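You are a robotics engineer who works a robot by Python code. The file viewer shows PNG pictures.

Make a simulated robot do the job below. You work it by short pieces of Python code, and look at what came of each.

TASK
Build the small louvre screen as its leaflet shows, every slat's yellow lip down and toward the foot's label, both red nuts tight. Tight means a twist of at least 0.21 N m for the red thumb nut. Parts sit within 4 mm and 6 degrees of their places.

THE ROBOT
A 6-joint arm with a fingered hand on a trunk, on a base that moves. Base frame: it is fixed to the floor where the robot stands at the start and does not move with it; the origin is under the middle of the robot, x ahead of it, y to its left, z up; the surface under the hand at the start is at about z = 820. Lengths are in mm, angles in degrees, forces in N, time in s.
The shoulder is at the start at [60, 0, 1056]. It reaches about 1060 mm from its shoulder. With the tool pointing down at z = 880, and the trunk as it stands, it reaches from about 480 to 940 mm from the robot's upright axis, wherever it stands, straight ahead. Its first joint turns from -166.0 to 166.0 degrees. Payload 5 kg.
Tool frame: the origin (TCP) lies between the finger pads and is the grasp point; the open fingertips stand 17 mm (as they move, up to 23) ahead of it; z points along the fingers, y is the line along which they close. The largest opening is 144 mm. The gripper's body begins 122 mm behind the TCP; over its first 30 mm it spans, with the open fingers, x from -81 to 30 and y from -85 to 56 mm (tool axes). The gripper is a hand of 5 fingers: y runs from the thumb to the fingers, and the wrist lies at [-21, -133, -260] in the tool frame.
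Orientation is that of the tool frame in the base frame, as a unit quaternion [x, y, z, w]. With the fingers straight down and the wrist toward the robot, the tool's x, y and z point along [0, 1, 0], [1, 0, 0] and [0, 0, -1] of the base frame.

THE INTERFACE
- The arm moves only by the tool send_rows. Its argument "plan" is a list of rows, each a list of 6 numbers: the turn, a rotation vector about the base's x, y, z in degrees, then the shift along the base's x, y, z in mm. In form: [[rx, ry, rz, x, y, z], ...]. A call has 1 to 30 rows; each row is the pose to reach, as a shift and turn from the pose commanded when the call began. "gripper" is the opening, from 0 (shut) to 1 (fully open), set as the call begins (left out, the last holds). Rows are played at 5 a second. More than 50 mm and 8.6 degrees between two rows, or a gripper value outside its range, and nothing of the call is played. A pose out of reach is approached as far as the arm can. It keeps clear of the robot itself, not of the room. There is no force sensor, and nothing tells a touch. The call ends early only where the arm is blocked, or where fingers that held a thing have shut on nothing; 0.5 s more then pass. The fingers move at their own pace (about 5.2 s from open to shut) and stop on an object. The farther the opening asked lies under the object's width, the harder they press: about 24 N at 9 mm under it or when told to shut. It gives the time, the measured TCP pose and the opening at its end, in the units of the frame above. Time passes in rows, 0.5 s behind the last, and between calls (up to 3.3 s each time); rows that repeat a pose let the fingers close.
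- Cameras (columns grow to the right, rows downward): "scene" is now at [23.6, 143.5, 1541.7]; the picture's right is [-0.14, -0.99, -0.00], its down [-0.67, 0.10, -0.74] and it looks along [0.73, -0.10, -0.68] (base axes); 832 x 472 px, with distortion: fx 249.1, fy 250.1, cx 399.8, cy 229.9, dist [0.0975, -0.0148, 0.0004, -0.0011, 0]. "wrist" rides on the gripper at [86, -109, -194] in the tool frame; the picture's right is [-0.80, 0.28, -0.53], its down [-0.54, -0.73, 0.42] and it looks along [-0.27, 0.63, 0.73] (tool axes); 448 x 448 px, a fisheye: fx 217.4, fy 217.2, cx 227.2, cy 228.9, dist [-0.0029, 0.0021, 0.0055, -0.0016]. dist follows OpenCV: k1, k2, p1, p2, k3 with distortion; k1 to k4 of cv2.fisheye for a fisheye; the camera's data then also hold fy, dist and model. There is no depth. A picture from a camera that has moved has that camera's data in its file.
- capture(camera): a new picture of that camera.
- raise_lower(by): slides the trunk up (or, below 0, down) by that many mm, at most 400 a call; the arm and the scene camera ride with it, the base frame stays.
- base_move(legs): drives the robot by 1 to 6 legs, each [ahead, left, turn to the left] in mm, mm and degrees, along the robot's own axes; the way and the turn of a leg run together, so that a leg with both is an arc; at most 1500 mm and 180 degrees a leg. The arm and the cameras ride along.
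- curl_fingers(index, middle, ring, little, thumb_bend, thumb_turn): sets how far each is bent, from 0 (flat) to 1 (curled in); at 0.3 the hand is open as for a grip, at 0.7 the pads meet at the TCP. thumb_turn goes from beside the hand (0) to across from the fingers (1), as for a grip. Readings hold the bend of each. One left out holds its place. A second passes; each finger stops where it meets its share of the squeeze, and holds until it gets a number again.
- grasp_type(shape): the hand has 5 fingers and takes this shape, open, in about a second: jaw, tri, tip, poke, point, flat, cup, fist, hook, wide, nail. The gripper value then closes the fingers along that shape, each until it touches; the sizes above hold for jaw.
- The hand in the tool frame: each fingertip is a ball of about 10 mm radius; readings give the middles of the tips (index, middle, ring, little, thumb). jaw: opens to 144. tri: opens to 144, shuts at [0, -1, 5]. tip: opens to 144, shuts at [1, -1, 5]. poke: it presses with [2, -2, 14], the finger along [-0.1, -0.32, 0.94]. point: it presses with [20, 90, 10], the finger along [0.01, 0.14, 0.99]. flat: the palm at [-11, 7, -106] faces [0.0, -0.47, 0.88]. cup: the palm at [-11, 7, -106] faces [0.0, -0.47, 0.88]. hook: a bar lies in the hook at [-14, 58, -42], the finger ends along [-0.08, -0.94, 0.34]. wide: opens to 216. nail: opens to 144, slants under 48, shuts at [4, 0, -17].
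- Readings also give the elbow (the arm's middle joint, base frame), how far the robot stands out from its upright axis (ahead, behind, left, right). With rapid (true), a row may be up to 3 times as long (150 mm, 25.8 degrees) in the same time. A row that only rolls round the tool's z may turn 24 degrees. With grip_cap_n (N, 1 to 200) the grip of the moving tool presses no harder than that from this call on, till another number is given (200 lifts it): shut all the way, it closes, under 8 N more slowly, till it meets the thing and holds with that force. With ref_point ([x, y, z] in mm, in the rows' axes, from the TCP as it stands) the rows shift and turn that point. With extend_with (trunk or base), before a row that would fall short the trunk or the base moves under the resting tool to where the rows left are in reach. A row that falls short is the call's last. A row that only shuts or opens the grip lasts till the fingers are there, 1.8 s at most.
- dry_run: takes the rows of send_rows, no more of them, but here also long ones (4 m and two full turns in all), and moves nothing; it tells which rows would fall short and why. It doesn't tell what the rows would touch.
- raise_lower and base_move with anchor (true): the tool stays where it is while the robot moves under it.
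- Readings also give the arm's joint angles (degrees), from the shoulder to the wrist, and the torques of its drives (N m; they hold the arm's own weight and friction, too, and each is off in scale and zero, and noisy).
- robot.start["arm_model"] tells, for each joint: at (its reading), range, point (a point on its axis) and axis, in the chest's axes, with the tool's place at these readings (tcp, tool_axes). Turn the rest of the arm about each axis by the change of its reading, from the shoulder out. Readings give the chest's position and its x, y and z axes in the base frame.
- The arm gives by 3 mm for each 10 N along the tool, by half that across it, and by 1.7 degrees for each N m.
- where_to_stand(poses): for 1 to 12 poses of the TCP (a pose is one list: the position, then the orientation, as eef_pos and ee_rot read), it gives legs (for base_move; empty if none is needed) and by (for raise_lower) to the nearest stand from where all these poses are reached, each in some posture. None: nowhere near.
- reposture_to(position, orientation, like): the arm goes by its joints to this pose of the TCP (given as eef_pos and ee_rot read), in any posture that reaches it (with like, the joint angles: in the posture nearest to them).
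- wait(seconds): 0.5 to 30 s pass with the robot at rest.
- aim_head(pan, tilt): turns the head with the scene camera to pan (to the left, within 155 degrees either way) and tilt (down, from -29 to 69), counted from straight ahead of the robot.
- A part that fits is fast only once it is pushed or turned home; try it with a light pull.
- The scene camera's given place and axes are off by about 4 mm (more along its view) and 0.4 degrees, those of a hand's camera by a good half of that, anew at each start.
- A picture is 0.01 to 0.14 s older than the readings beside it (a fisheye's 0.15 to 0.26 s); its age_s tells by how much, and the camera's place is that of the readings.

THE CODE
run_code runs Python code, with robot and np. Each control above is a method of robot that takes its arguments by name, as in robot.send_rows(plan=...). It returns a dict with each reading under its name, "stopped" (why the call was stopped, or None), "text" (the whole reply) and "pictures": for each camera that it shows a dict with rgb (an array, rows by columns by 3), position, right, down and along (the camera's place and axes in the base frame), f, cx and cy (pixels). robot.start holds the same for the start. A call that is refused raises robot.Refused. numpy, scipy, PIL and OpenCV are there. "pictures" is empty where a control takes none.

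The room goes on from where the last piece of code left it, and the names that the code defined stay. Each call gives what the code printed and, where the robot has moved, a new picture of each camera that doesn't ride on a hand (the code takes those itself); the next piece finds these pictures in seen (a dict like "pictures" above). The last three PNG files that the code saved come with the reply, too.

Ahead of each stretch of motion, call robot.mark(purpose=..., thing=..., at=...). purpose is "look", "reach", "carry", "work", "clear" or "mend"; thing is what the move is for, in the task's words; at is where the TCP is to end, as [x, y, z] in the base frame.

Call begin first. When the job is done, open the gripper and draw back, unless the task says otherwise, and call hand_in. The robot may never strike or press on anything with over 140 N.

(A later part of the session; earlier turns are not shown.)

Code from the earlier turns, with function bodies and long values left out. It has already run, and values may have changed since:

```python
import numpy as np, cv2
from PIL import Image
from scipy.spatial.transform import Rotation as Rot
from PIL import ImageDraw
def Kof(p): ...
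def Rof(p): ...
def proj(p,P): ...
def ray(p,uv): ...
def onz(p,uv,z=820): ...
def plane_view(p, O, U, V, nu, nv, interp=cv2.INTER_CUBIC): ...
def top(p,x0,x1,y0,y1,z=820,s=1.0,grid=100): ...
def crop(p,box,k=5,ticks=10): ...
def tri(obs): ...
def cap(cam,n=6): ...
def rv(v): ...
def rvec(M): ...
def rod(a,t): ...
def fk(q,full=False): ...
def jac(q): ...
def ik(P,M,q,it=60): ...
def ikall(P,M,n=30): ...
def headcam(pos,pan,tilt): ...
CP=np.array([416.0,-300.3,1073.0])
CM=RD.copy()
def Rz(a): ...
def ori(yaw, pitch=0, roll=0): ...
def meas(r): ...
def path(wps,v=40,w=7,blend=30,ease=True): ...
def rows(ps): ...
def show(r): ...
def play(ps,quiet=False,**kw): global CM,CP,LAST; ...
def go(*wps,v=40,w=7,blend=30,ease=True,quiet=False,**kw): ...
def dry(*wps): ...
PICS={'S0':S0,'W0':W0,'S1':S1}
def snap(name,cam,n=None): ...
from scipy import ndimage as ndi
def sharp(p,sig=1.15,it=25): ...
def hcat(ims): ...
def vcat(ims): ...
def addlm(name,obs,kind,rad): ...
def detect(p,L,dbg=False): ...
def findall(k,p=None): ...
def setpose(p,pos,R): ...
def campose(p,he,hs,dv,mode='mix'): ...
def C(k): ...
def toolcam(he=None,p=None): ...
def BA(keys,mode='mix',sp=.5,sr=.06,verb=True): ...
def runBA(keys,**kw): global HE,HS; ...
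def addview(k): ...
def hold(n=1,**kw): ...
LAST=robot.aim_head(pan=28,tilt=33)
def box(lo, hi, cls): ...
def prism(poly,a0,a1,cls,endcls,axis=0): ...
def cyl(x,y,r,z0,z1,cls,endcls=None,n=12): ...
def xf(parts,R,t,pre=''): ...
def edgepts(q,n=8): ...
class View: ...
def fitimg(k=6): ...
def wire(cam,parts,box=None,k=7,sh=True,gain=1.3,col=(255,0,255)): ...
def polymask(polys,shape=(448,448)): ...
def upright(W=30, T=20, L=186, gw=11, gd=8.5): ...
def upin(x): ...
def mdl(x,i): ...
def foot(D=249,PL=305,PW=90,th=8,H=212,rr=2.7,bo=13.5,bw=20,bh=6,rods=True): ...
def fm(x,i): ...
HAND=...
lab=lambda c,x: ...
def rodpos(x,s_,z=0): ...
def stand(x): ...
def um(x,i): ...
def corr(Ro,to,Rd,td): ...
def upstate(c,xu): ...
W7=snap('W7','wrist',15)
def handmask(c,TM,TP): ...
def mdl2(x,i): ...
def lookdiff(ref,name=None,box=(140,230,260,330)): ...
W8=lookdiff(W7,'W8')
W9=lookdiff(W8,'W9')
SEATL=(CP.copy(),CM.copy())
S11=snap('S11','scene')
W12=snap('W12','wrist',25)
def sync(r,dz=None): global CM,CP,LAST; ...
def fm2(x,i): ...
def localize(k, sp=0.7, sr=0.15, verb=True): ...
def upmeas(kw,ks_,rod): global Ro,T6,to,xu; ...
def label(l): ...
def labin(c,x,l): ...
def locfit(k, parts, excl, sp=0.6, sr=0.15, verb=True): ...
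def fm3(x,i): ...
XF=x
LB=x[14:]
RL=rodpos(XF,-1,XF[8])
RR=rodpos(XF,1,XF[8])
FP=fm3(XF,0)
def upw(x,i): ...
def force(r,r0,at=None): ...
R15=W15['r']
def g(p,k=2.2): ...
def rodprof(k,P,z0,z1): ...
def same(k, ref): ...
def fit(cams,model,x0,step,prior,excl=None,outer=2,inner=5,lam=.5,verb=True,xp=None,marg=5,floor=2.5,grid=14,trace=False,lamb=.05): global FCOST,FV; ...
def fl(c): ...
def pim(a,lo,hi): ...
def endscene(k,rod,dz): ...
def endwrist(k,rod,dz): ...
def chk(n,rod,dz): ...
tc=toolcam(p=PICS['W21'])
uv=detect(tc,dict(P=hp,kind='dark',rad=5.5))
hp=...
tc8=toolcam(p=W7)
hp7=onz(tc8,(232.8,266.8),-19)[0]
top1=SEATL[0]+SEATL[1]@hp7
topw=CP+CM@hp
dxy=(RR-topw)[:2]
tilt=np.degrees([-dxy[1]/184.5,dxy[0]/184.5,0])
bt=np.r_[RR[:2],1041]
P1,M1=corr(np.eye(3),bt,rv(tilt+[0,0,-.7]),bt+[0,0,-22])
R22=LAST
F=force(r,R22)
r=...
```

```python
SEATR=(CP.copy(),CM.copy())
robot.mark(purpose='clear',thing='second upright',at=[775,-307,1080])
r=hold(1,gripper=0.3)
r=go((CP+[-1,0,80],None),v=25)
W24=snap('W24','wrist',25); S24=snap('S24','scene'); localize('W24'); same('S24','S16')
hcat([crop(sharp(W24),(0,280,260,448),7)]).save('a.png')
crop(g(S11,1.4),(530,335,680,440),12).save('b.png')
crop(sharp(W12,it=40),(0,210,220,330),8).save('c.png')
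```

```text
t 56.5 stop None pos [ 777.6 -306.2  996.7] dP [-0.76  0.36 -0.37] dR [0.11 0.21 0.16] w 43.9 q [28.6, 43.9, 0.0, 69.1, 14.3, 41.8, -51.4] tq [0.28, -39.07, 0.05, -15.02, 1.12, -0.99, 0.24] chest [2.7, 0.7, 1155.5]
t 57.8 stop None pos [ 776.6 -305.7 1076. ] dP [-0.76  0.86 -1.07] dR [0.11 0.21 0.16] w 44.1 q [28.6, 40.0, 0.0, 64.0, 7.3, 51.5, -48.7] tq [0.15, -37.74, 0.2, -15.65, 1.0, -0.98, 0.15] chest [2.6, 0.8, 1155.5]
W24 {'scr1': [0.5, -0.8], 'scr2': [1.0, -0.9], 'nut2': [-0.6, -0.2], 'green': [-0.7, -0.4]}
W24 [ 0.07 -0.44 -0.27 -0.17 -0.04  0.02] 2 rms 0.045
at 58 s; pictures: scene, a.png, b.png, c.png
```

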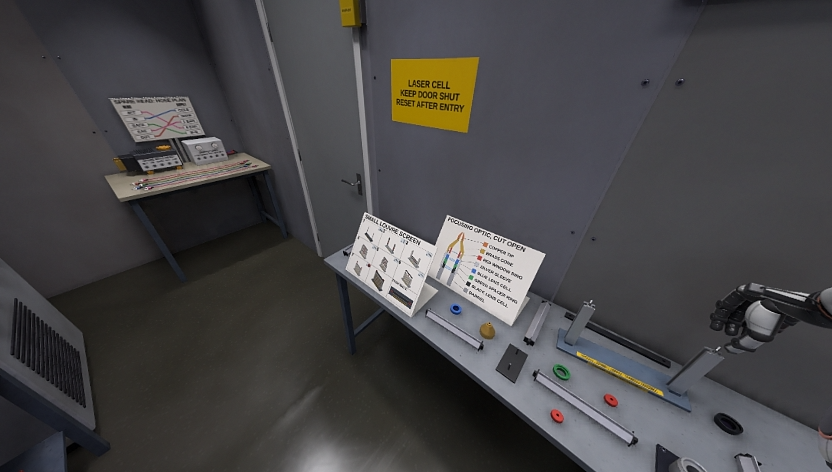

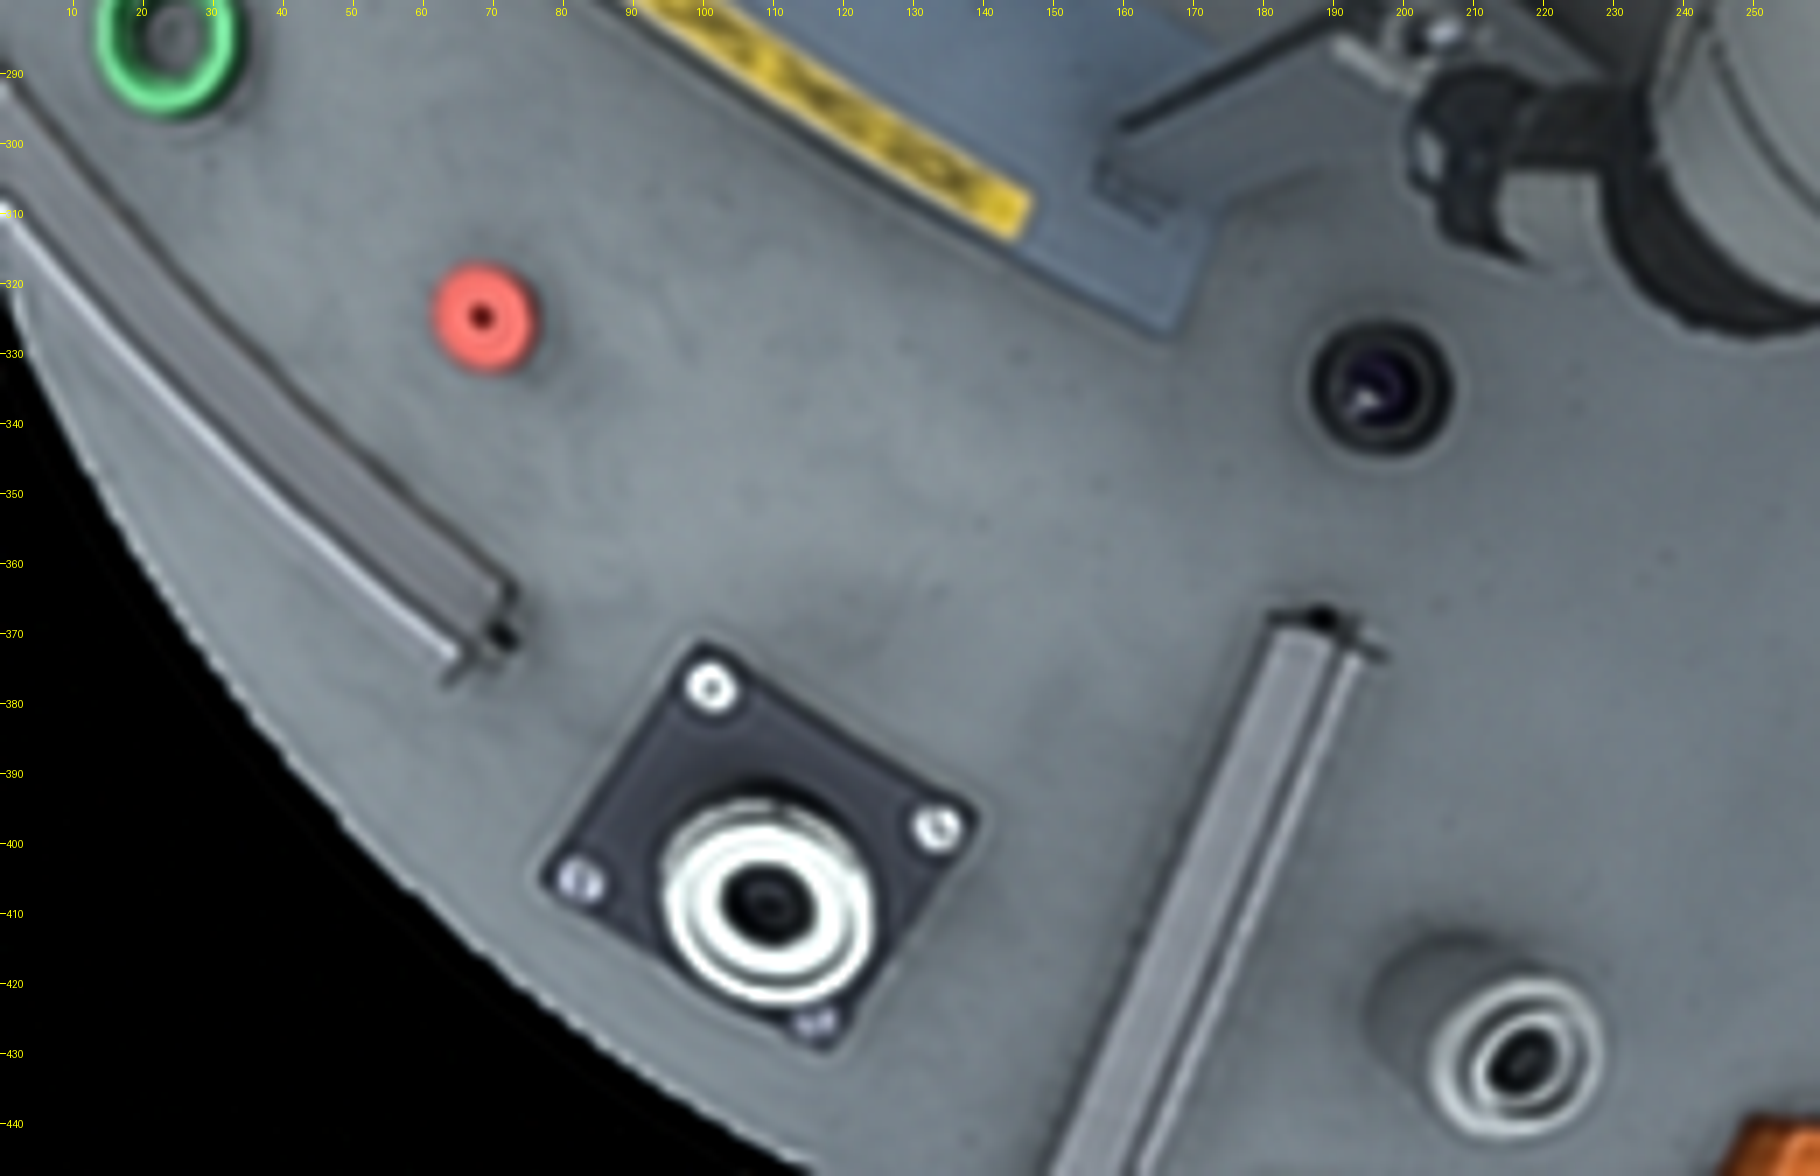

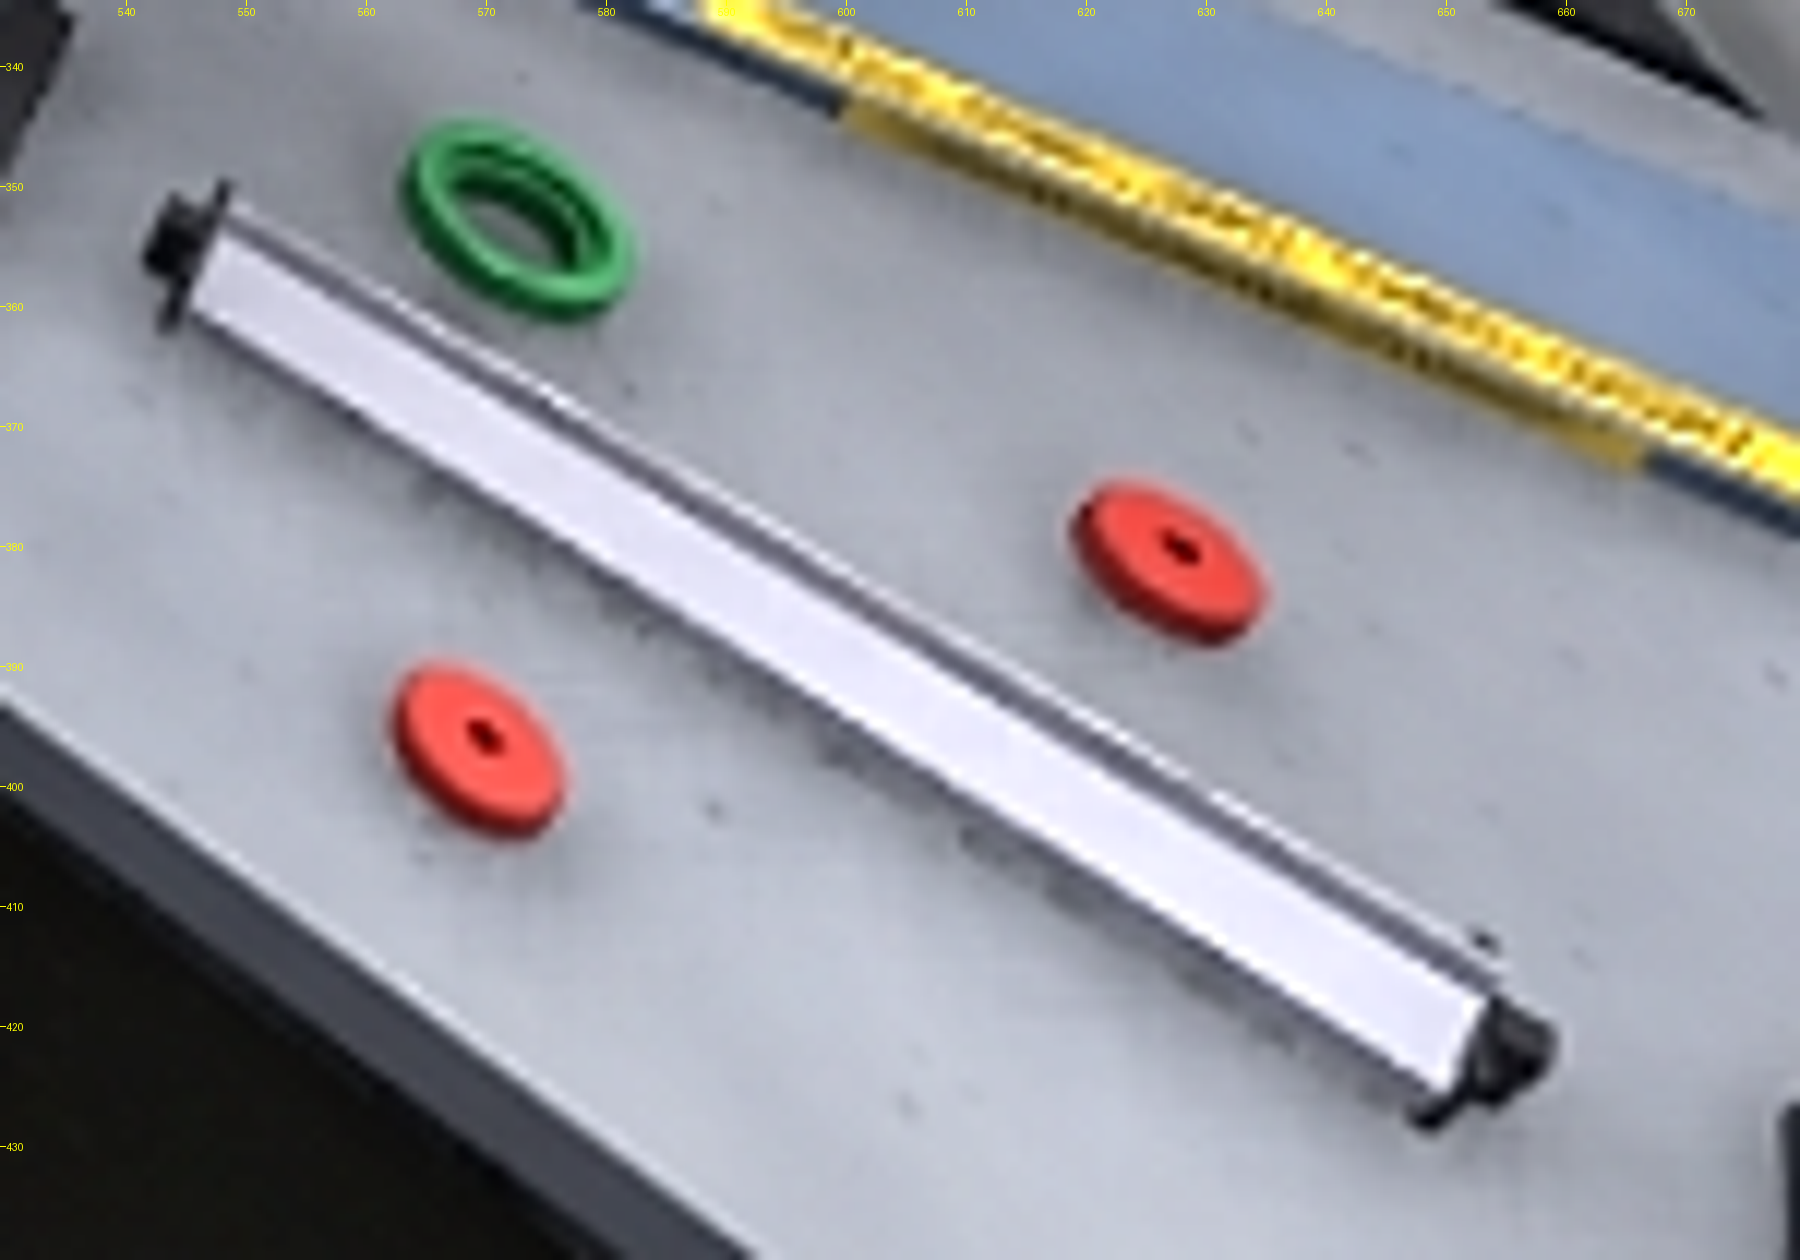

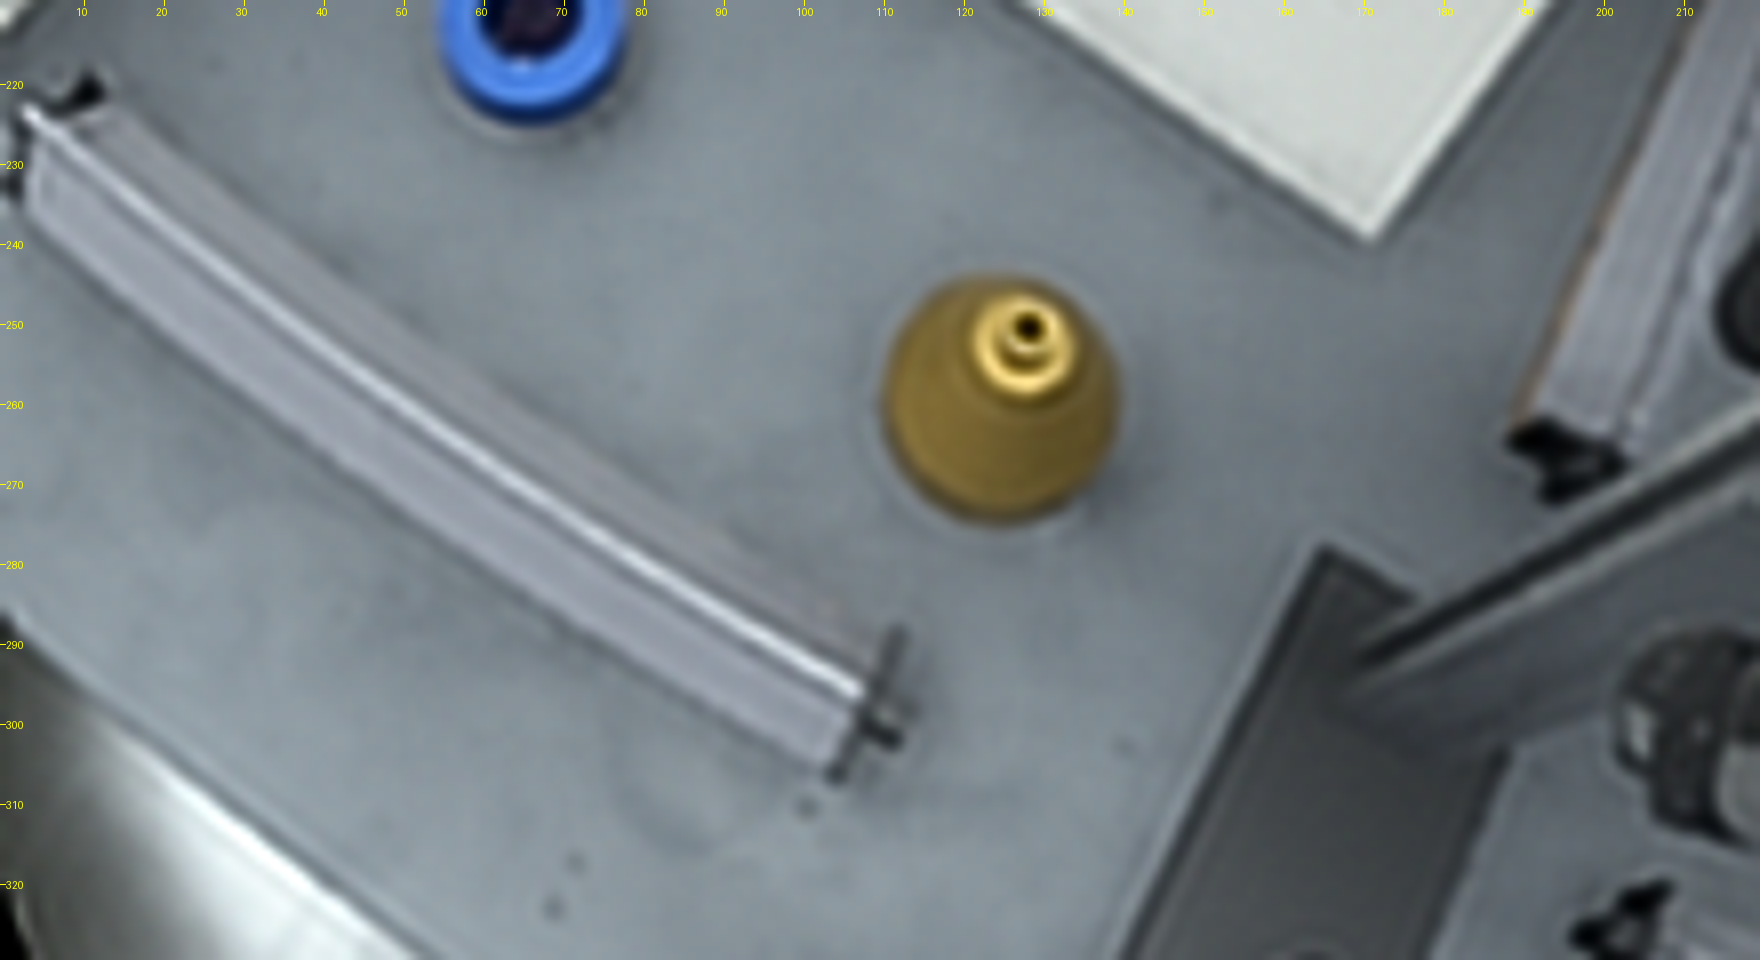

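```python
for k in('W8','W22','W23','S11','W4'): 
    localize(k,verb=False)
for k in('W22','W23','W24'): locfit(k,FP,labin(C(k),XF,LB)|HAND|polymask([[(152,303),(158,288),(230,250),(260,320),(170,315)]]),verb=False)
def strip(c,cen,yaw,half=70,z=835,w=30,res=.25):
    # yaw: direction of the slat's cross axis; returns offsets and colour profile on the level z
    R=Rz(yaw-90); a,bb=R[:,0],R[:,1]; O=np.r_[cen[:2],z]-half*a-w*bb; n=int(2*w/res)+1
    im=plane_view(fl(c),O,bb*res,a*1.0,n,2*half); return np.linspace(-w,w,n),im
def bestyaw(c,cen,yaw,half=85):
    ys=yaw+np.arange(-3,3.01,.1); sc=[(np.gradient(strip(c,cen,y,half)[1].mean((0,2)))**2).sum() for y in ys]; return ys[int(np.argmax(sc))]
SL={'A':[(590,-80),-13],'B':[(650,310),-10],'C':[(838,30),77],'D':[(548,-390),82]}
VW={'A':['W0','S11','W11','W6','W10','W14'],'B':['S0','W1','W2','W3','W12'],'C':['W0','W1','W9','W10','W14','W24'],'D':['S0','W0','W2','W6','W14']}
for n in SL: print(n,[round(bestyaw(C(k),*SL[n]),1) for k in VW[n]])
vcat([hcat([top(sharp(C(k)) if k[0]=='W' else C(k),SL[n][0][0]-130,SL[n][0][0]+130,SL[n][0][1]-130,SL[n][0][1]+130,z=835,s=1.7,grid=50) for k in VW[n][-4:]]) for n in SL]).save('a.png')
```

```text
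W8 {'scr1': [-1.1, 0.8], 'scr2': [-0.7, 1.1], 'sqO': [0.1, 0.9], 'sqY': [0.1, 0.9], 'sqR': [0.1, 0.8], 'sqB': [0.1, 0.7], 'sqG': [0.1, 0.6], 'sqK': [0.1, 0.6], 'nut2': [-0.3, 0.3], 'green': [-0.0, 0.4], 'tipR': [-0.9, -0.1]}
W22 {'scr2': [-0.2, 1.3], 'nut2': [0.2, 0.1]}
W23 {'nut2': [-1.0, 0.2]}
S11 {'scr2': [0.1, -0.3], 'sqO': [-0.0, -0.2], 'sqY': [-0.1, -0.3], 'sqR': [-0.0, -0.2], 'sqB': [-0.0, -0.1], 'sqG': [0.1, -0.2], 'sqK': [0.0, -0.2], 'nut1': [-0.1, -0.3], 'nut2': [-0.1, -0.2], 'green': [-0.0, -0.2], 'blue': [0.1, -0.1]}
W4 {'scr1': [0.4, -0.4], 'scr2': [0.6, -0.2], 'sqO': [0.4, -0.5], 'sqY': [0.3, -0.5], 'sqR': [0.3, -0.5], 'sqB': [0.3, -0.6], 'sqG': [0.3, -0.5], 'sqK': [0.3, -0.5], 'nut1': [0.2, -0.3], 'blue': [0.2, -0.6]}
A [np.float64(-13.4), np.float64(-13.3), np.float64(-13.5), np.float64(-13.7), np.float64(-13.7), np.float64(-13.7)]
B [np.float64(-10.6), np.float64(-10.6), np.float64(-10.7), np.float64(-10.6), np.float64(-10.7)]
C [np.float64(78.0), np.float64(77.4), np.float64(77.7), np.float64(77.7), np.float64(77.8), np.float64(78.1)]
D [np.float64(84.6), np.float64(84.4), np.float64(84.5), np.float64(84.4), np.float64(84.4)]
at 58 s; pictures: a.png
```

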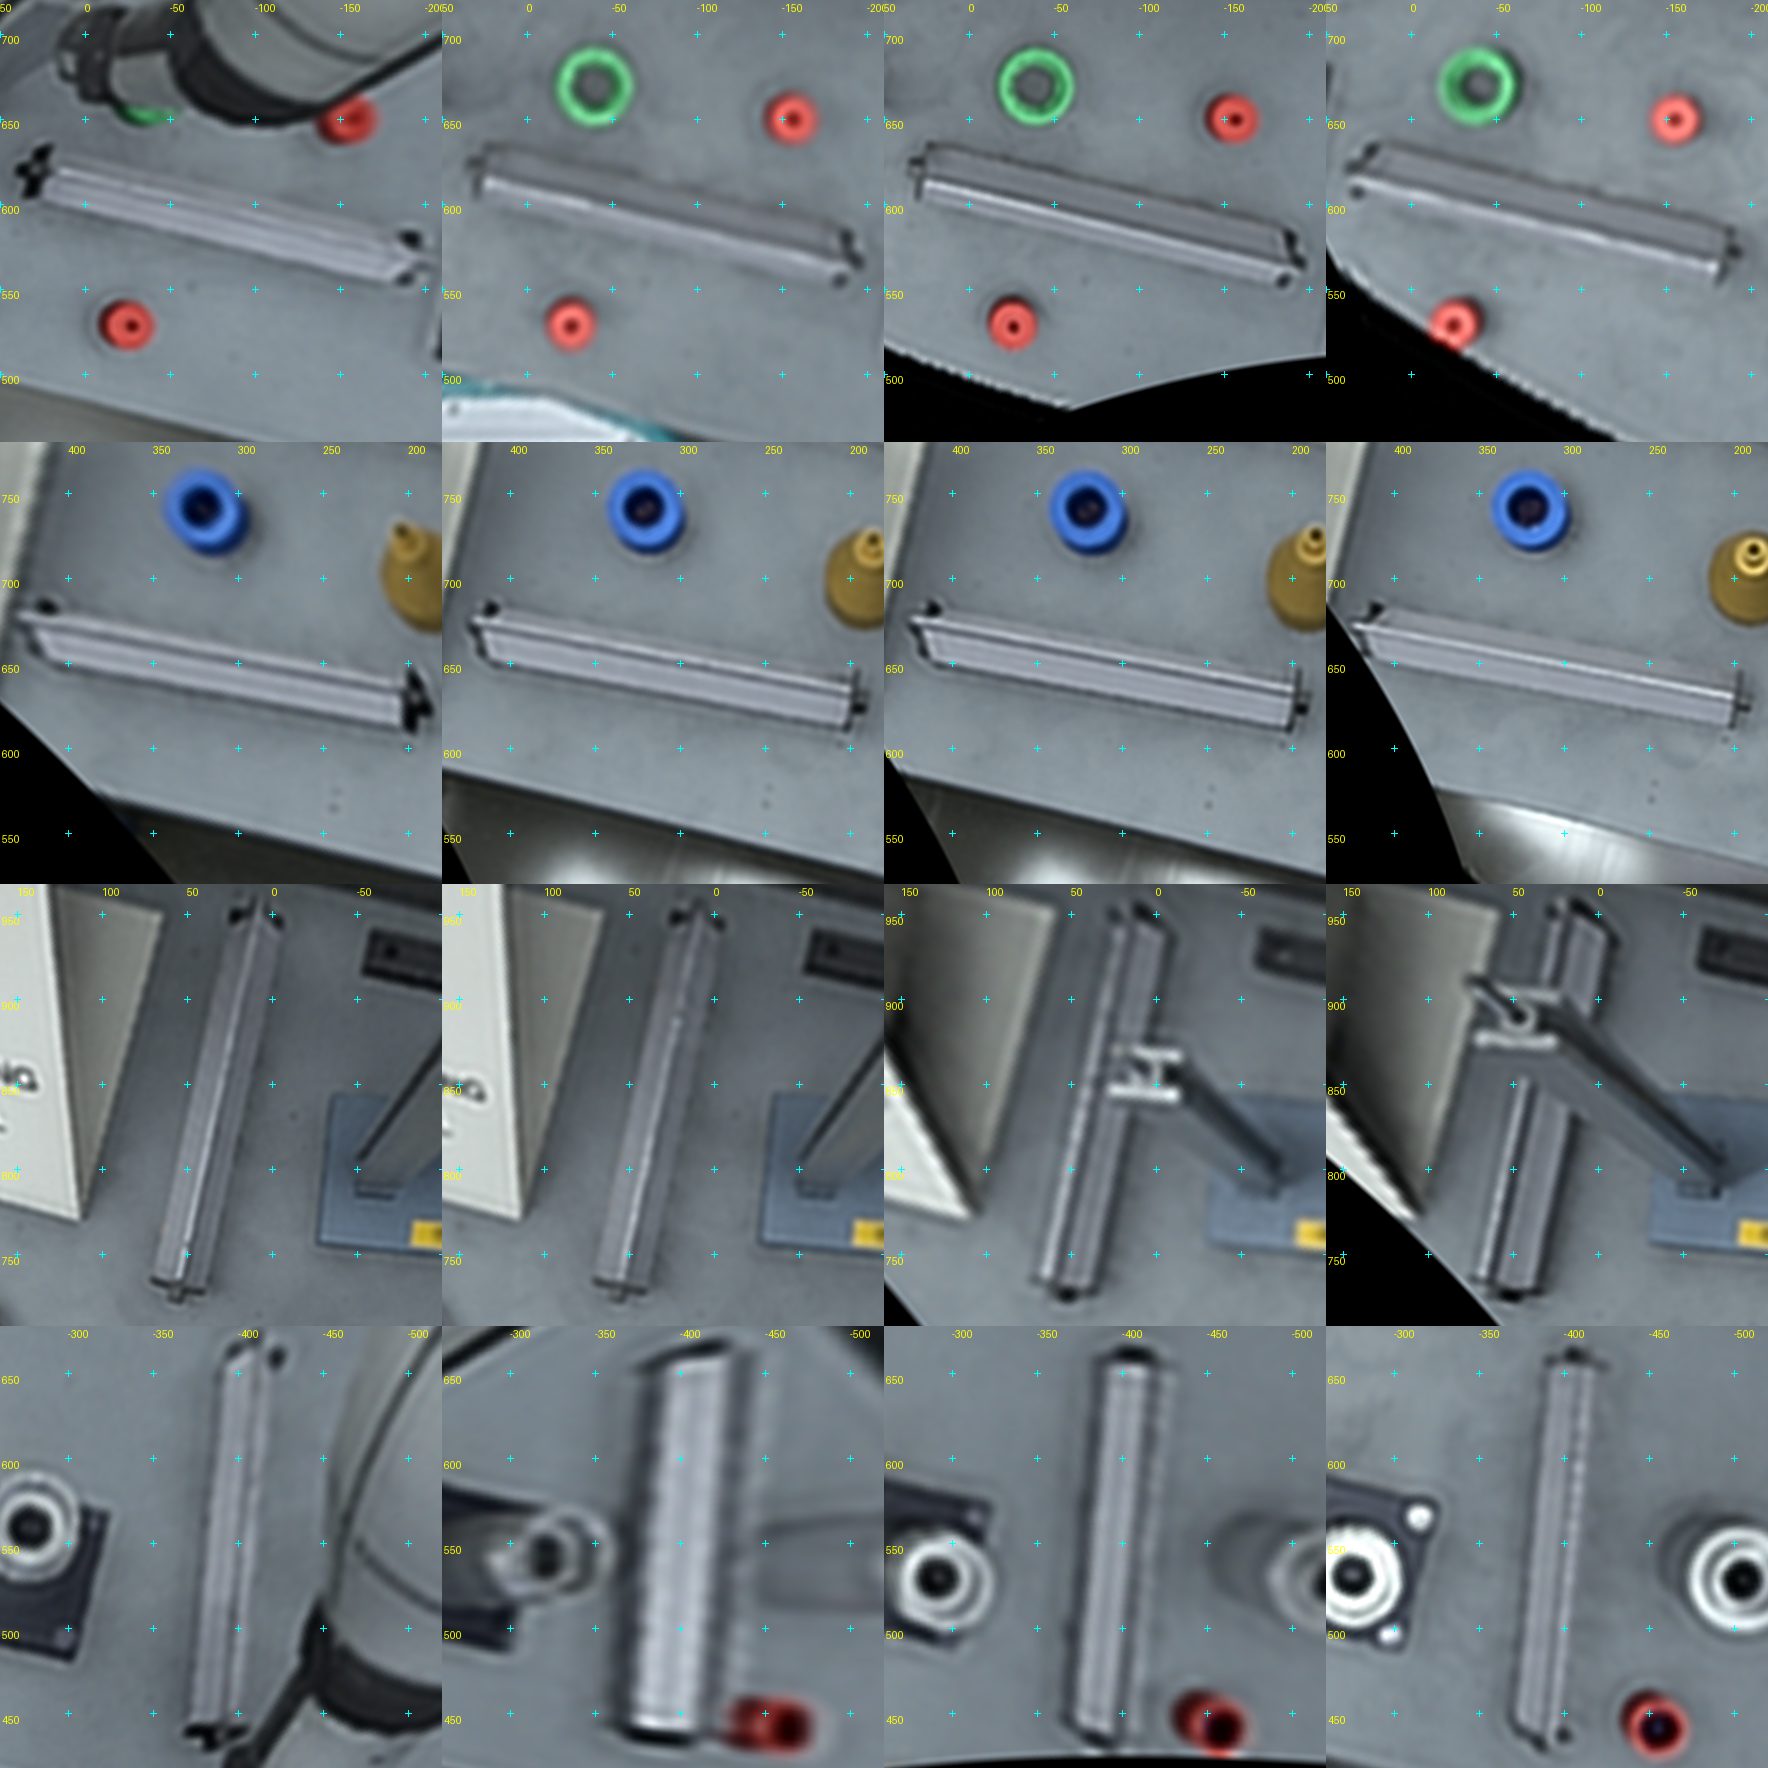

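```python
SL={'A':[(594,-79),-13.55],'B':[(650,308),-10.65],'C':[(839,32),77.75],'D':[(549,-389),84.45]}
def xsec(c,cen,yaw,a0=-80,a1=80,res=10):
    R=Rz(yaw-90); a,bb=R[:,0],R[:,1]; O=np.r_[cen[:2],835.]
    s=np.arange(-70,70.01,.1); im=plane_view(fl(c),O+a0*a-70*bb,bb*.1,a*1.0,len(s),a1-a0).mean(0)
    cb,cz=(c['position']-O)@bb,c['position'][2]
    if c['model']=='fisheye':
        u=proj(c,[O,O+bb,O+a]); t=(u[2]-u[0])/np.linalg.norm(u[2]-u[0]); pm=abs(t[0]*(u[1]-u[0])[1]-t[1]*(u[1]-u[0])[0]); sg=1.1/pm/.1
        G=lambda x: ndi.gaussian_filter1d(x,sg,axis=0); im=np.maximum(im,1); u=im.copy()
        for _ in range(40): u*=G(im/G(u))
        im=u
    B,Z=np.meshgrid(np.arange(-24,24,1/res),np.arange(858,816,-1/res)); S_=cb+(B-cb)*(835-cz)/(Z-cz)
    return np.stack([np.interp(S_,s,im[:,i]) for i in range(3)],-1),np.degrees(np.arctan2(cb,cz-835))
def xgrid(I,res=10):
    d=ImageDraw.Draw(I)
    for b_ in range(-20,21,5):
        for z in range(820,856,5): d.ellipse([(b_+24)*res-1,(858-z)*res-1,(b_+24)*res+1,(858-z)*res+1],fill=(255,0,0) if b_==0 or z%10==0 else (0,255,255))
    return I
ims=[];ed=[]
for k,a0,a1 in(('S11',-80,80),('W0',-80,80),('W1',-80,60),('W12',-80,60),('W11',-80,80),('W10',-80,60),('W9',-80,40),('W24',-20,90)):
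    im,ang=xsec(C(k),*SL['A'],a0,a1); I=xgrid(pim(im,40,200)); ImageDraw.Draw(I).text((3,3),'%s %.0f'%(k,ang),fill=(255,255,0)); ims.append(I)
    gm=np.hypot(*np.gradient(im.mean(2))); mx=(gm==ndi.maximum_filter1d(gm,9,axis=1))&(gm>.5); ed.append(mx)
cols=[(255,0,0),(255,160,0),(255,255,0),(0,255,0),(0,255,160),(0,200,255),(80,80,255),(255,0,255)]
E=np.clip(sum(e[...,None]*np.array(c_) for e,c_ in zip(ed,cols)),0,255).astype(np.uint8)
vcat([hcat(ims[:4]),hcat(ims[4:])]).save('a.png'); xgrid(Image.fromarray(E).resize((960,840)),20).save('b.png')
ims=[]
for n,k in(('C','W2'),('C','W12'),('C','W9'),('C','W0'),('D','W14'),('D','W6'),('D','W22'),('B','W12')):
    im,ang=xsec(C(k),*SL[n],*((-90,30) if n=='C' else (0,90) if k=='W22' else (-80,80))); I=xgrid(pim(im,40,200)); ImageDraw.Draw(I).text((3,3),'%s %s %.0f'%(n,k,ang),fill=(255,255,0)); ims.append(I)
vcat([hcat(ims[:4]),hcat(ims[4:])]).save('c.png')
```

```text
at 58 s; pictures: a.png, b.png, c.png
```

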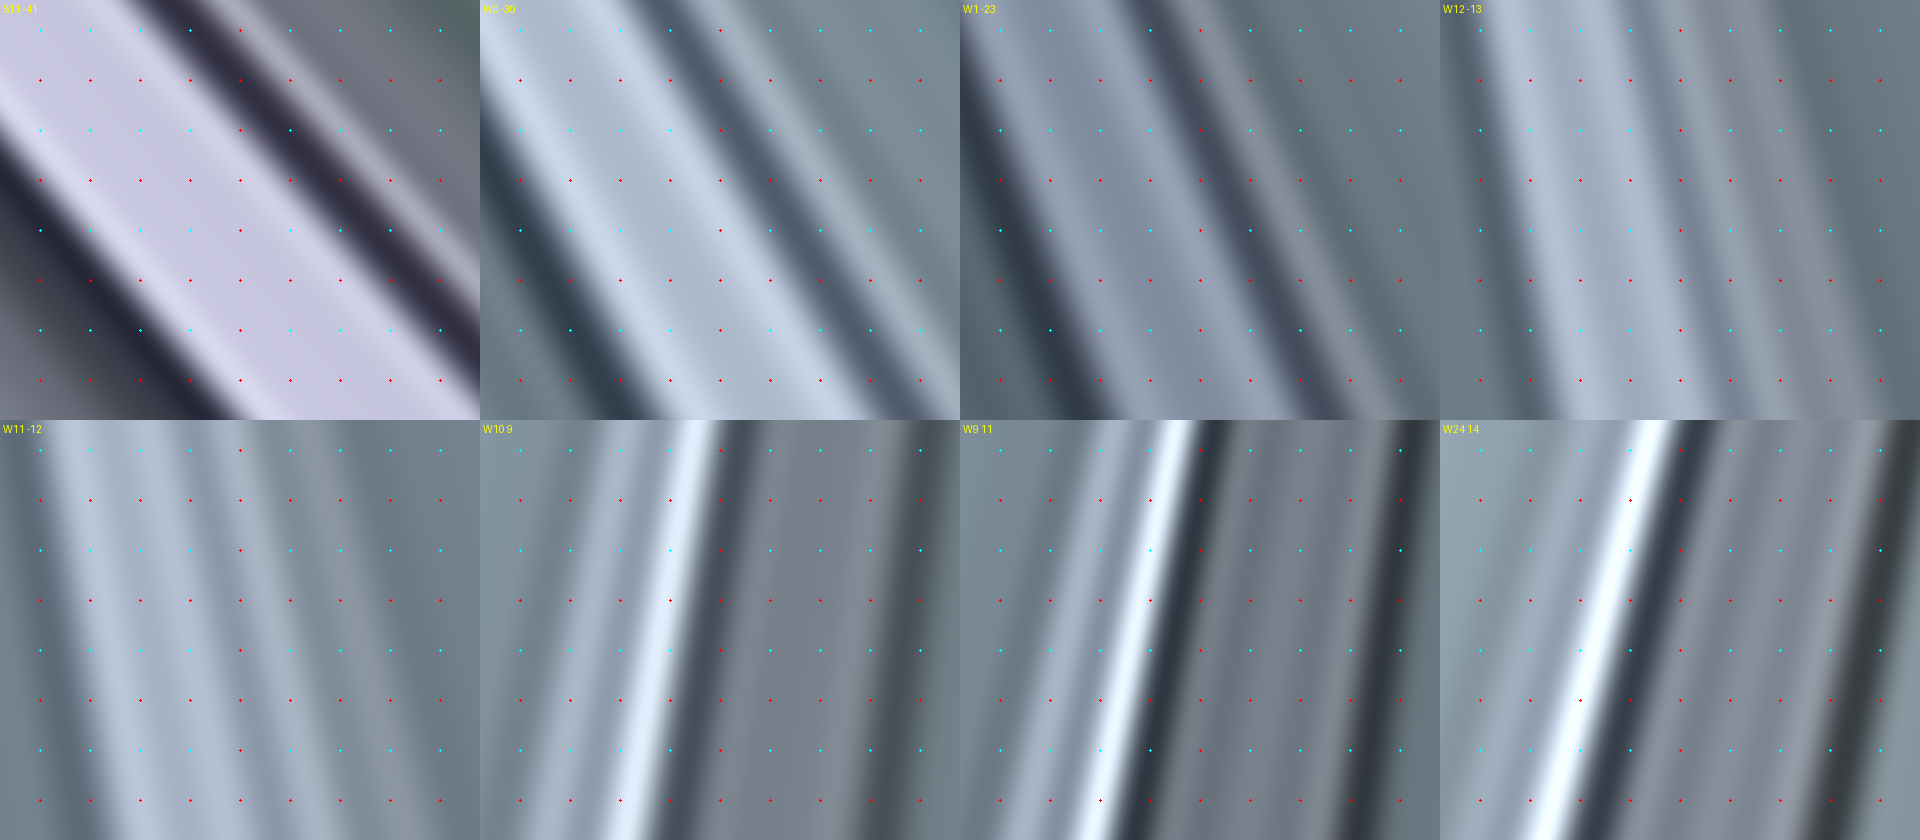

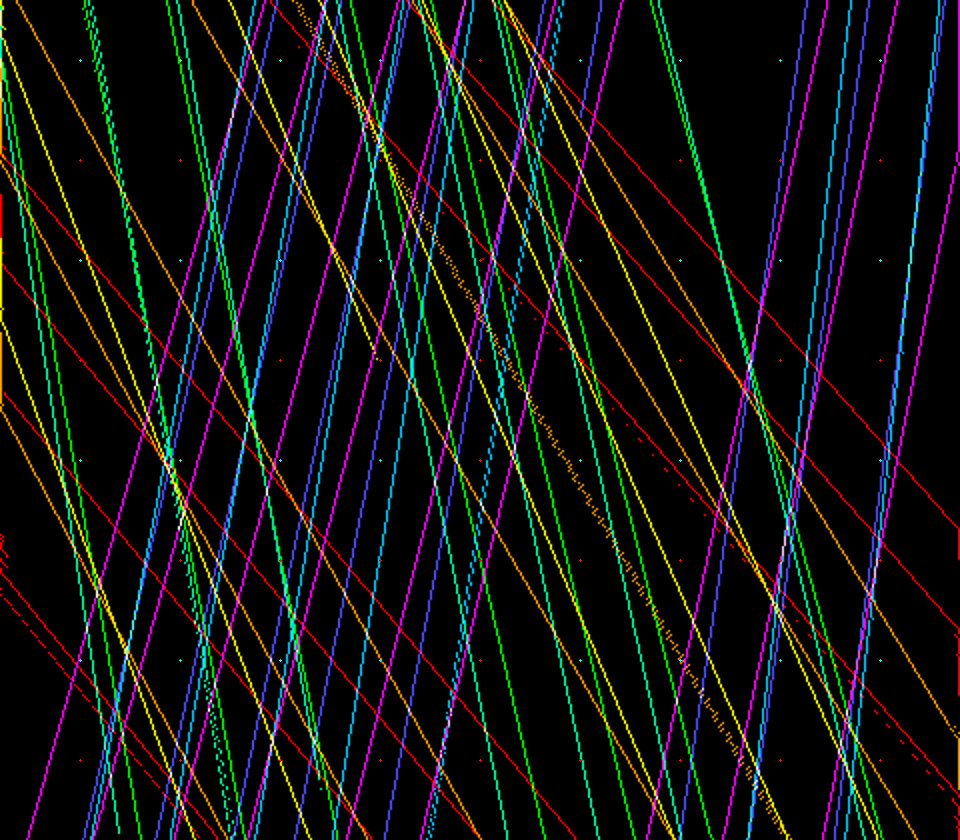

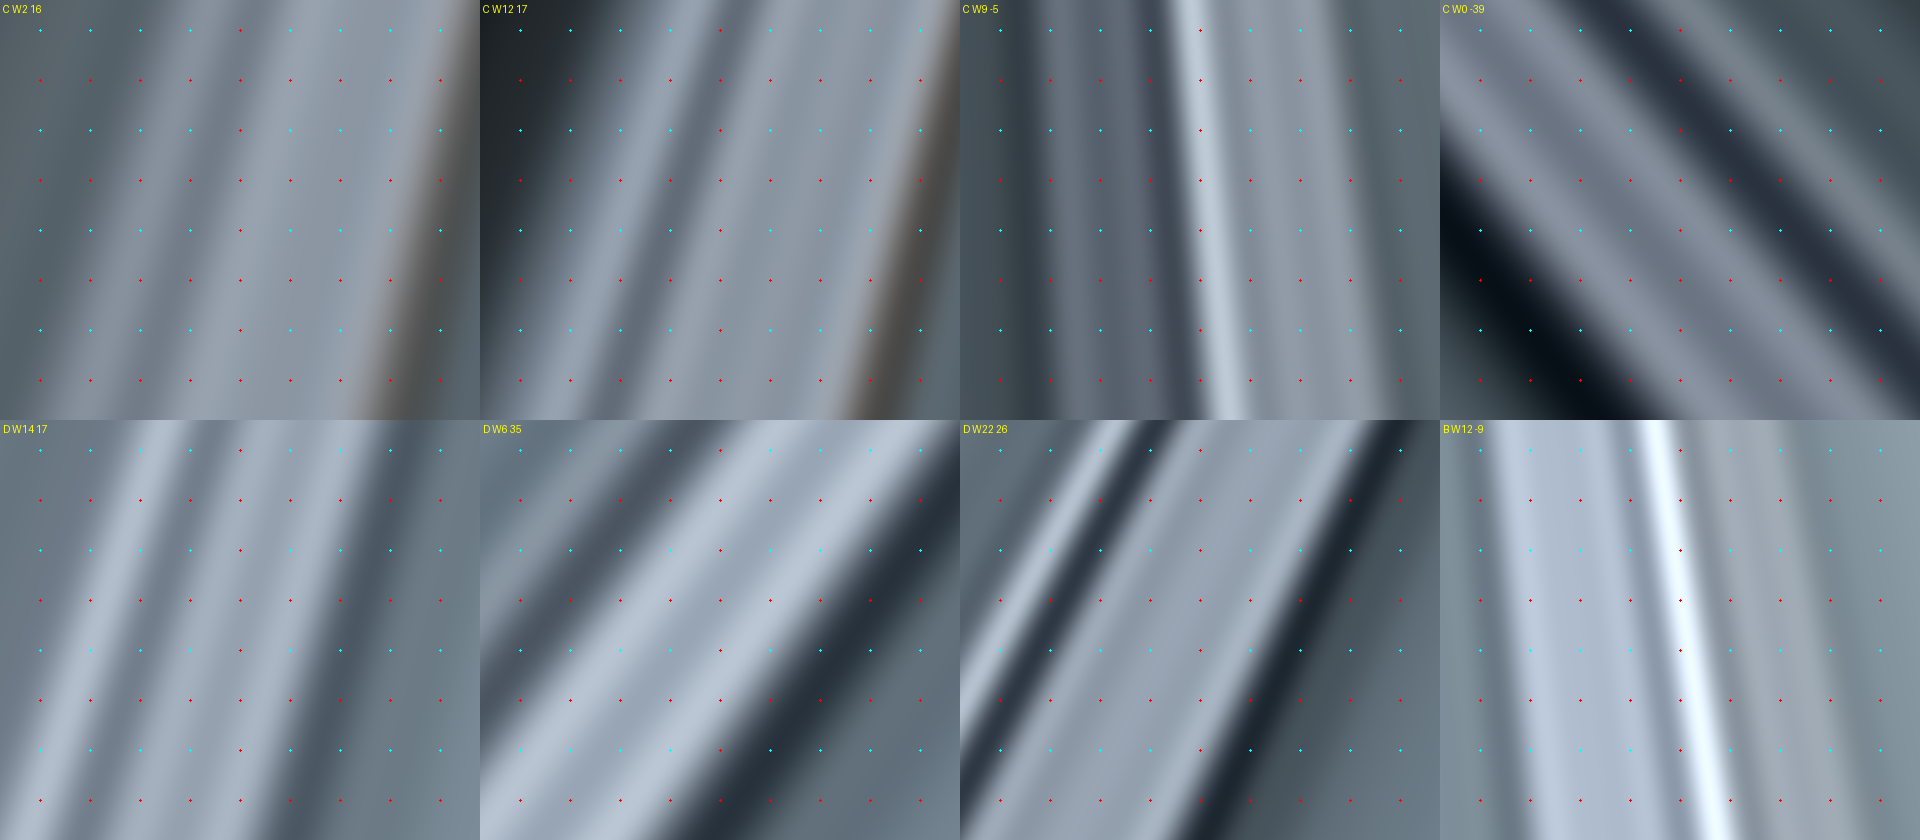

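```python
def chest(r=None):
    r=r or LAST; return np.array(r['chest position'],float),Rot.from_matrix(np.array(r['chest axes']).T).as_matrix()
def ikw(P,M,q=None,ch=None):
    cp,cR=ch or chest(); Pc=cR.T@(np.array(P,float)-cp); Mc=cR.T@M
    return ikall(Pc,Mc) if q is None else ik(Pc,Mc,q)
def smin(q):
    J=jac(q)[2].copy(); J[3:]*=200; return np.linalg.svd(J)[1][-1]
def track(ps,q=None,ch=None,every=3):
    q=np.array(LAST['joint angles'] if q is None else q,float); out=[]
    for i,(P,M) in enumerate(ps):
        q0=q; q,e=ikw(P,M,q,ch); out.append(q)
        if every and (i%every==0 or i==len(ps)-1 or e>1): print(i,P.round(),q.round(),'err',round(e,1),'dq',np.abs(q-q0).max().round(),'smin',round(smin(q)))
    return out
for n,yaw in(('A',166.45),('B',169.35),('D',84.45)):
    print(n)
    for q in ikw([*SL[n][0],860],ori(yaw)): print('  ',q.round(),round(smin(q)),(fk(q,True)[2][4:]+chest()[0]).round().tolist())
for z in(1070,870):
    print('foot',z)
    for q in ikw([788,-186,z],ori(-5.5)): print('  ',q.round(),round(smin(q)))
print(LAST['text'])
```

```text
A
   [  8.  55.   0.  69. -33. 112. 148.] 58 [[729.0, -90.0, 1121.0], [688.0, -80.0, 1065.0]]
   [   8.   55.    0.   69. -140. -112.   41.] 57 [[729.0, -90.0, 1121.0], [688.0, -80.0, 1065.0]]
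B
D
   [  47.   65.    0.   52. -118. -109.   77.] 43 [[557.0, -524.0, 1121.0], [562.0, -482.0, 1065.0]]
foot 1070
   [ 18.  32.   0.  77.   3.  40. -32.] 59
   [  18.   32.    0.   77. -156.  -40.  169.] 58
foot 870
   [ 18.  47.   0.  84.  26.  17. -45.] 25
   [  18.   47.    0.   84. -145.  -17.  144.] 25
time_s: 57.8
eef_pos: [776.6, -305.7, 1076.0]
ee_rot: [0.732, 0.681, -0.002, -0.007]
width: 44.1
shape: jaw
bend: [0.58, 0.58, 0.58, 0.58, 0.57, 1.0]
fingertips: [[9.6, 31.1, 6.0], [-16.5, 31.9, 5.4], [-39.0, 32.9, 0.7], [-60.1, 34.7, -16.5], [0.1, -32.4, 4.2]]
joint angles: [28.6, 40.0, 0.0, 64.0, 7.3, 51.5, -48.7]
joint torques: [0.15, -37.74, 0.2, -15.65, 1.0, -0.98, 0.15]
elbow: [286.8, -122.8, 1401.0]
joints allow a turn about the tool's z of: [90.0, -40.0]
trunk travel left (down, up): [-565.0, 25.0]
robot x, y, heading: [-3.2, 3.0, -0.1]
stands out: [862.0, 319.0, 319.0, 398.0]
chest position: [2.6, 0.8, 1155.5]
chest axes: [[1.0, 0.0, -0.0015], [0.0, 1.0, 0.0006], [0.0015, -0.0006, 1.0]]
head pan, tilt: [28.1, 32.9]
at 58 s; pictures: none, as the robot has not moved
```

```python
MD=ori(84.45,4); PD=np.array([549,-390,925.])
ps=path([([700,-335,1070],ori(15,2)),(PD,MD)],v=40,w=7.5); track(ps)
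robot.mark(purpose='reach',thing='first slat',at=[549,-390,860])
r=robot.grasp_type(shape='tri'); LAST=r; print(r['fingertips'],r['bend'])
r=play(ps,gripper=0.2); print(r['fingertips'],r['bend'])
W25=snap('W25','wrist',25); S25=snap('S25','scene')
crop(sharp(W25),(0,0,448,448),3,20).save('a.png')
```

```text
0 [ 763. -312. 1076.] [ 31.  39.   0.  67.  12.  52. -57.] err 0.0 dq 8.0 smin 59
3 [ 685. -340. 1056.] [ 40.  38.   0.  72.  23.  67. -99.] err 0.0 dq 12.0 smin 65
6 [ 637. -358. 1009.] [  45.   46.    0.   64.   16.   87. -128.] err 0.0 dq 9.0 smin 62
9 [ 588. -376.  962.] [  47.   56.    0.   54.    2.  108. -155.] err 0.0 dq 9.0 smin 51
11 [ 555. -388.  931.] [  48.   63.    0.   47.  -11.  121. -172.] err 7.1 dq 8.0 smin 42
12 [ 549. -390.  925.] [  48.   64.    0.   46.  -13.  123. -172.] err 21.1 dq 3.0 smin 40
[[12.0, 79.1, 4.8], [-12.4, 82.4, 6.2], [-35.9, -10.8, -71.9], [-51.5, -12.3, -80.7], [0.1, -82.4, 2.7]] [0.32, 0.3, 0.92, 0.93, 0.29, 0.97]
t 61.8 stop None pos [ 556.2 -387.   930.1] dP [7.2 3.  5.1] dR [-0.31  0.22 -3.74] w 27.8 q [47.5, 61.7, 0.0, 48.6, -9.4, 119.2, -172.5] tq [-0.38, -39.09, -0.12, -12.11, 1.83, 2.52, 0.29] chest [1.2, -0.7, 1155.1]
[[12.7, 24.0, 6.2], [-12.8, 23.8, 6.2], [-34.8, -10.2, -79.1], [-52.5, -12.3, -87.4], [0.8, -25.7, 3.6]] [0.62, 0.62, 0.95, 0.96, 0.62, 1.0]
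at 62 s; pictures: scene, a.png
```

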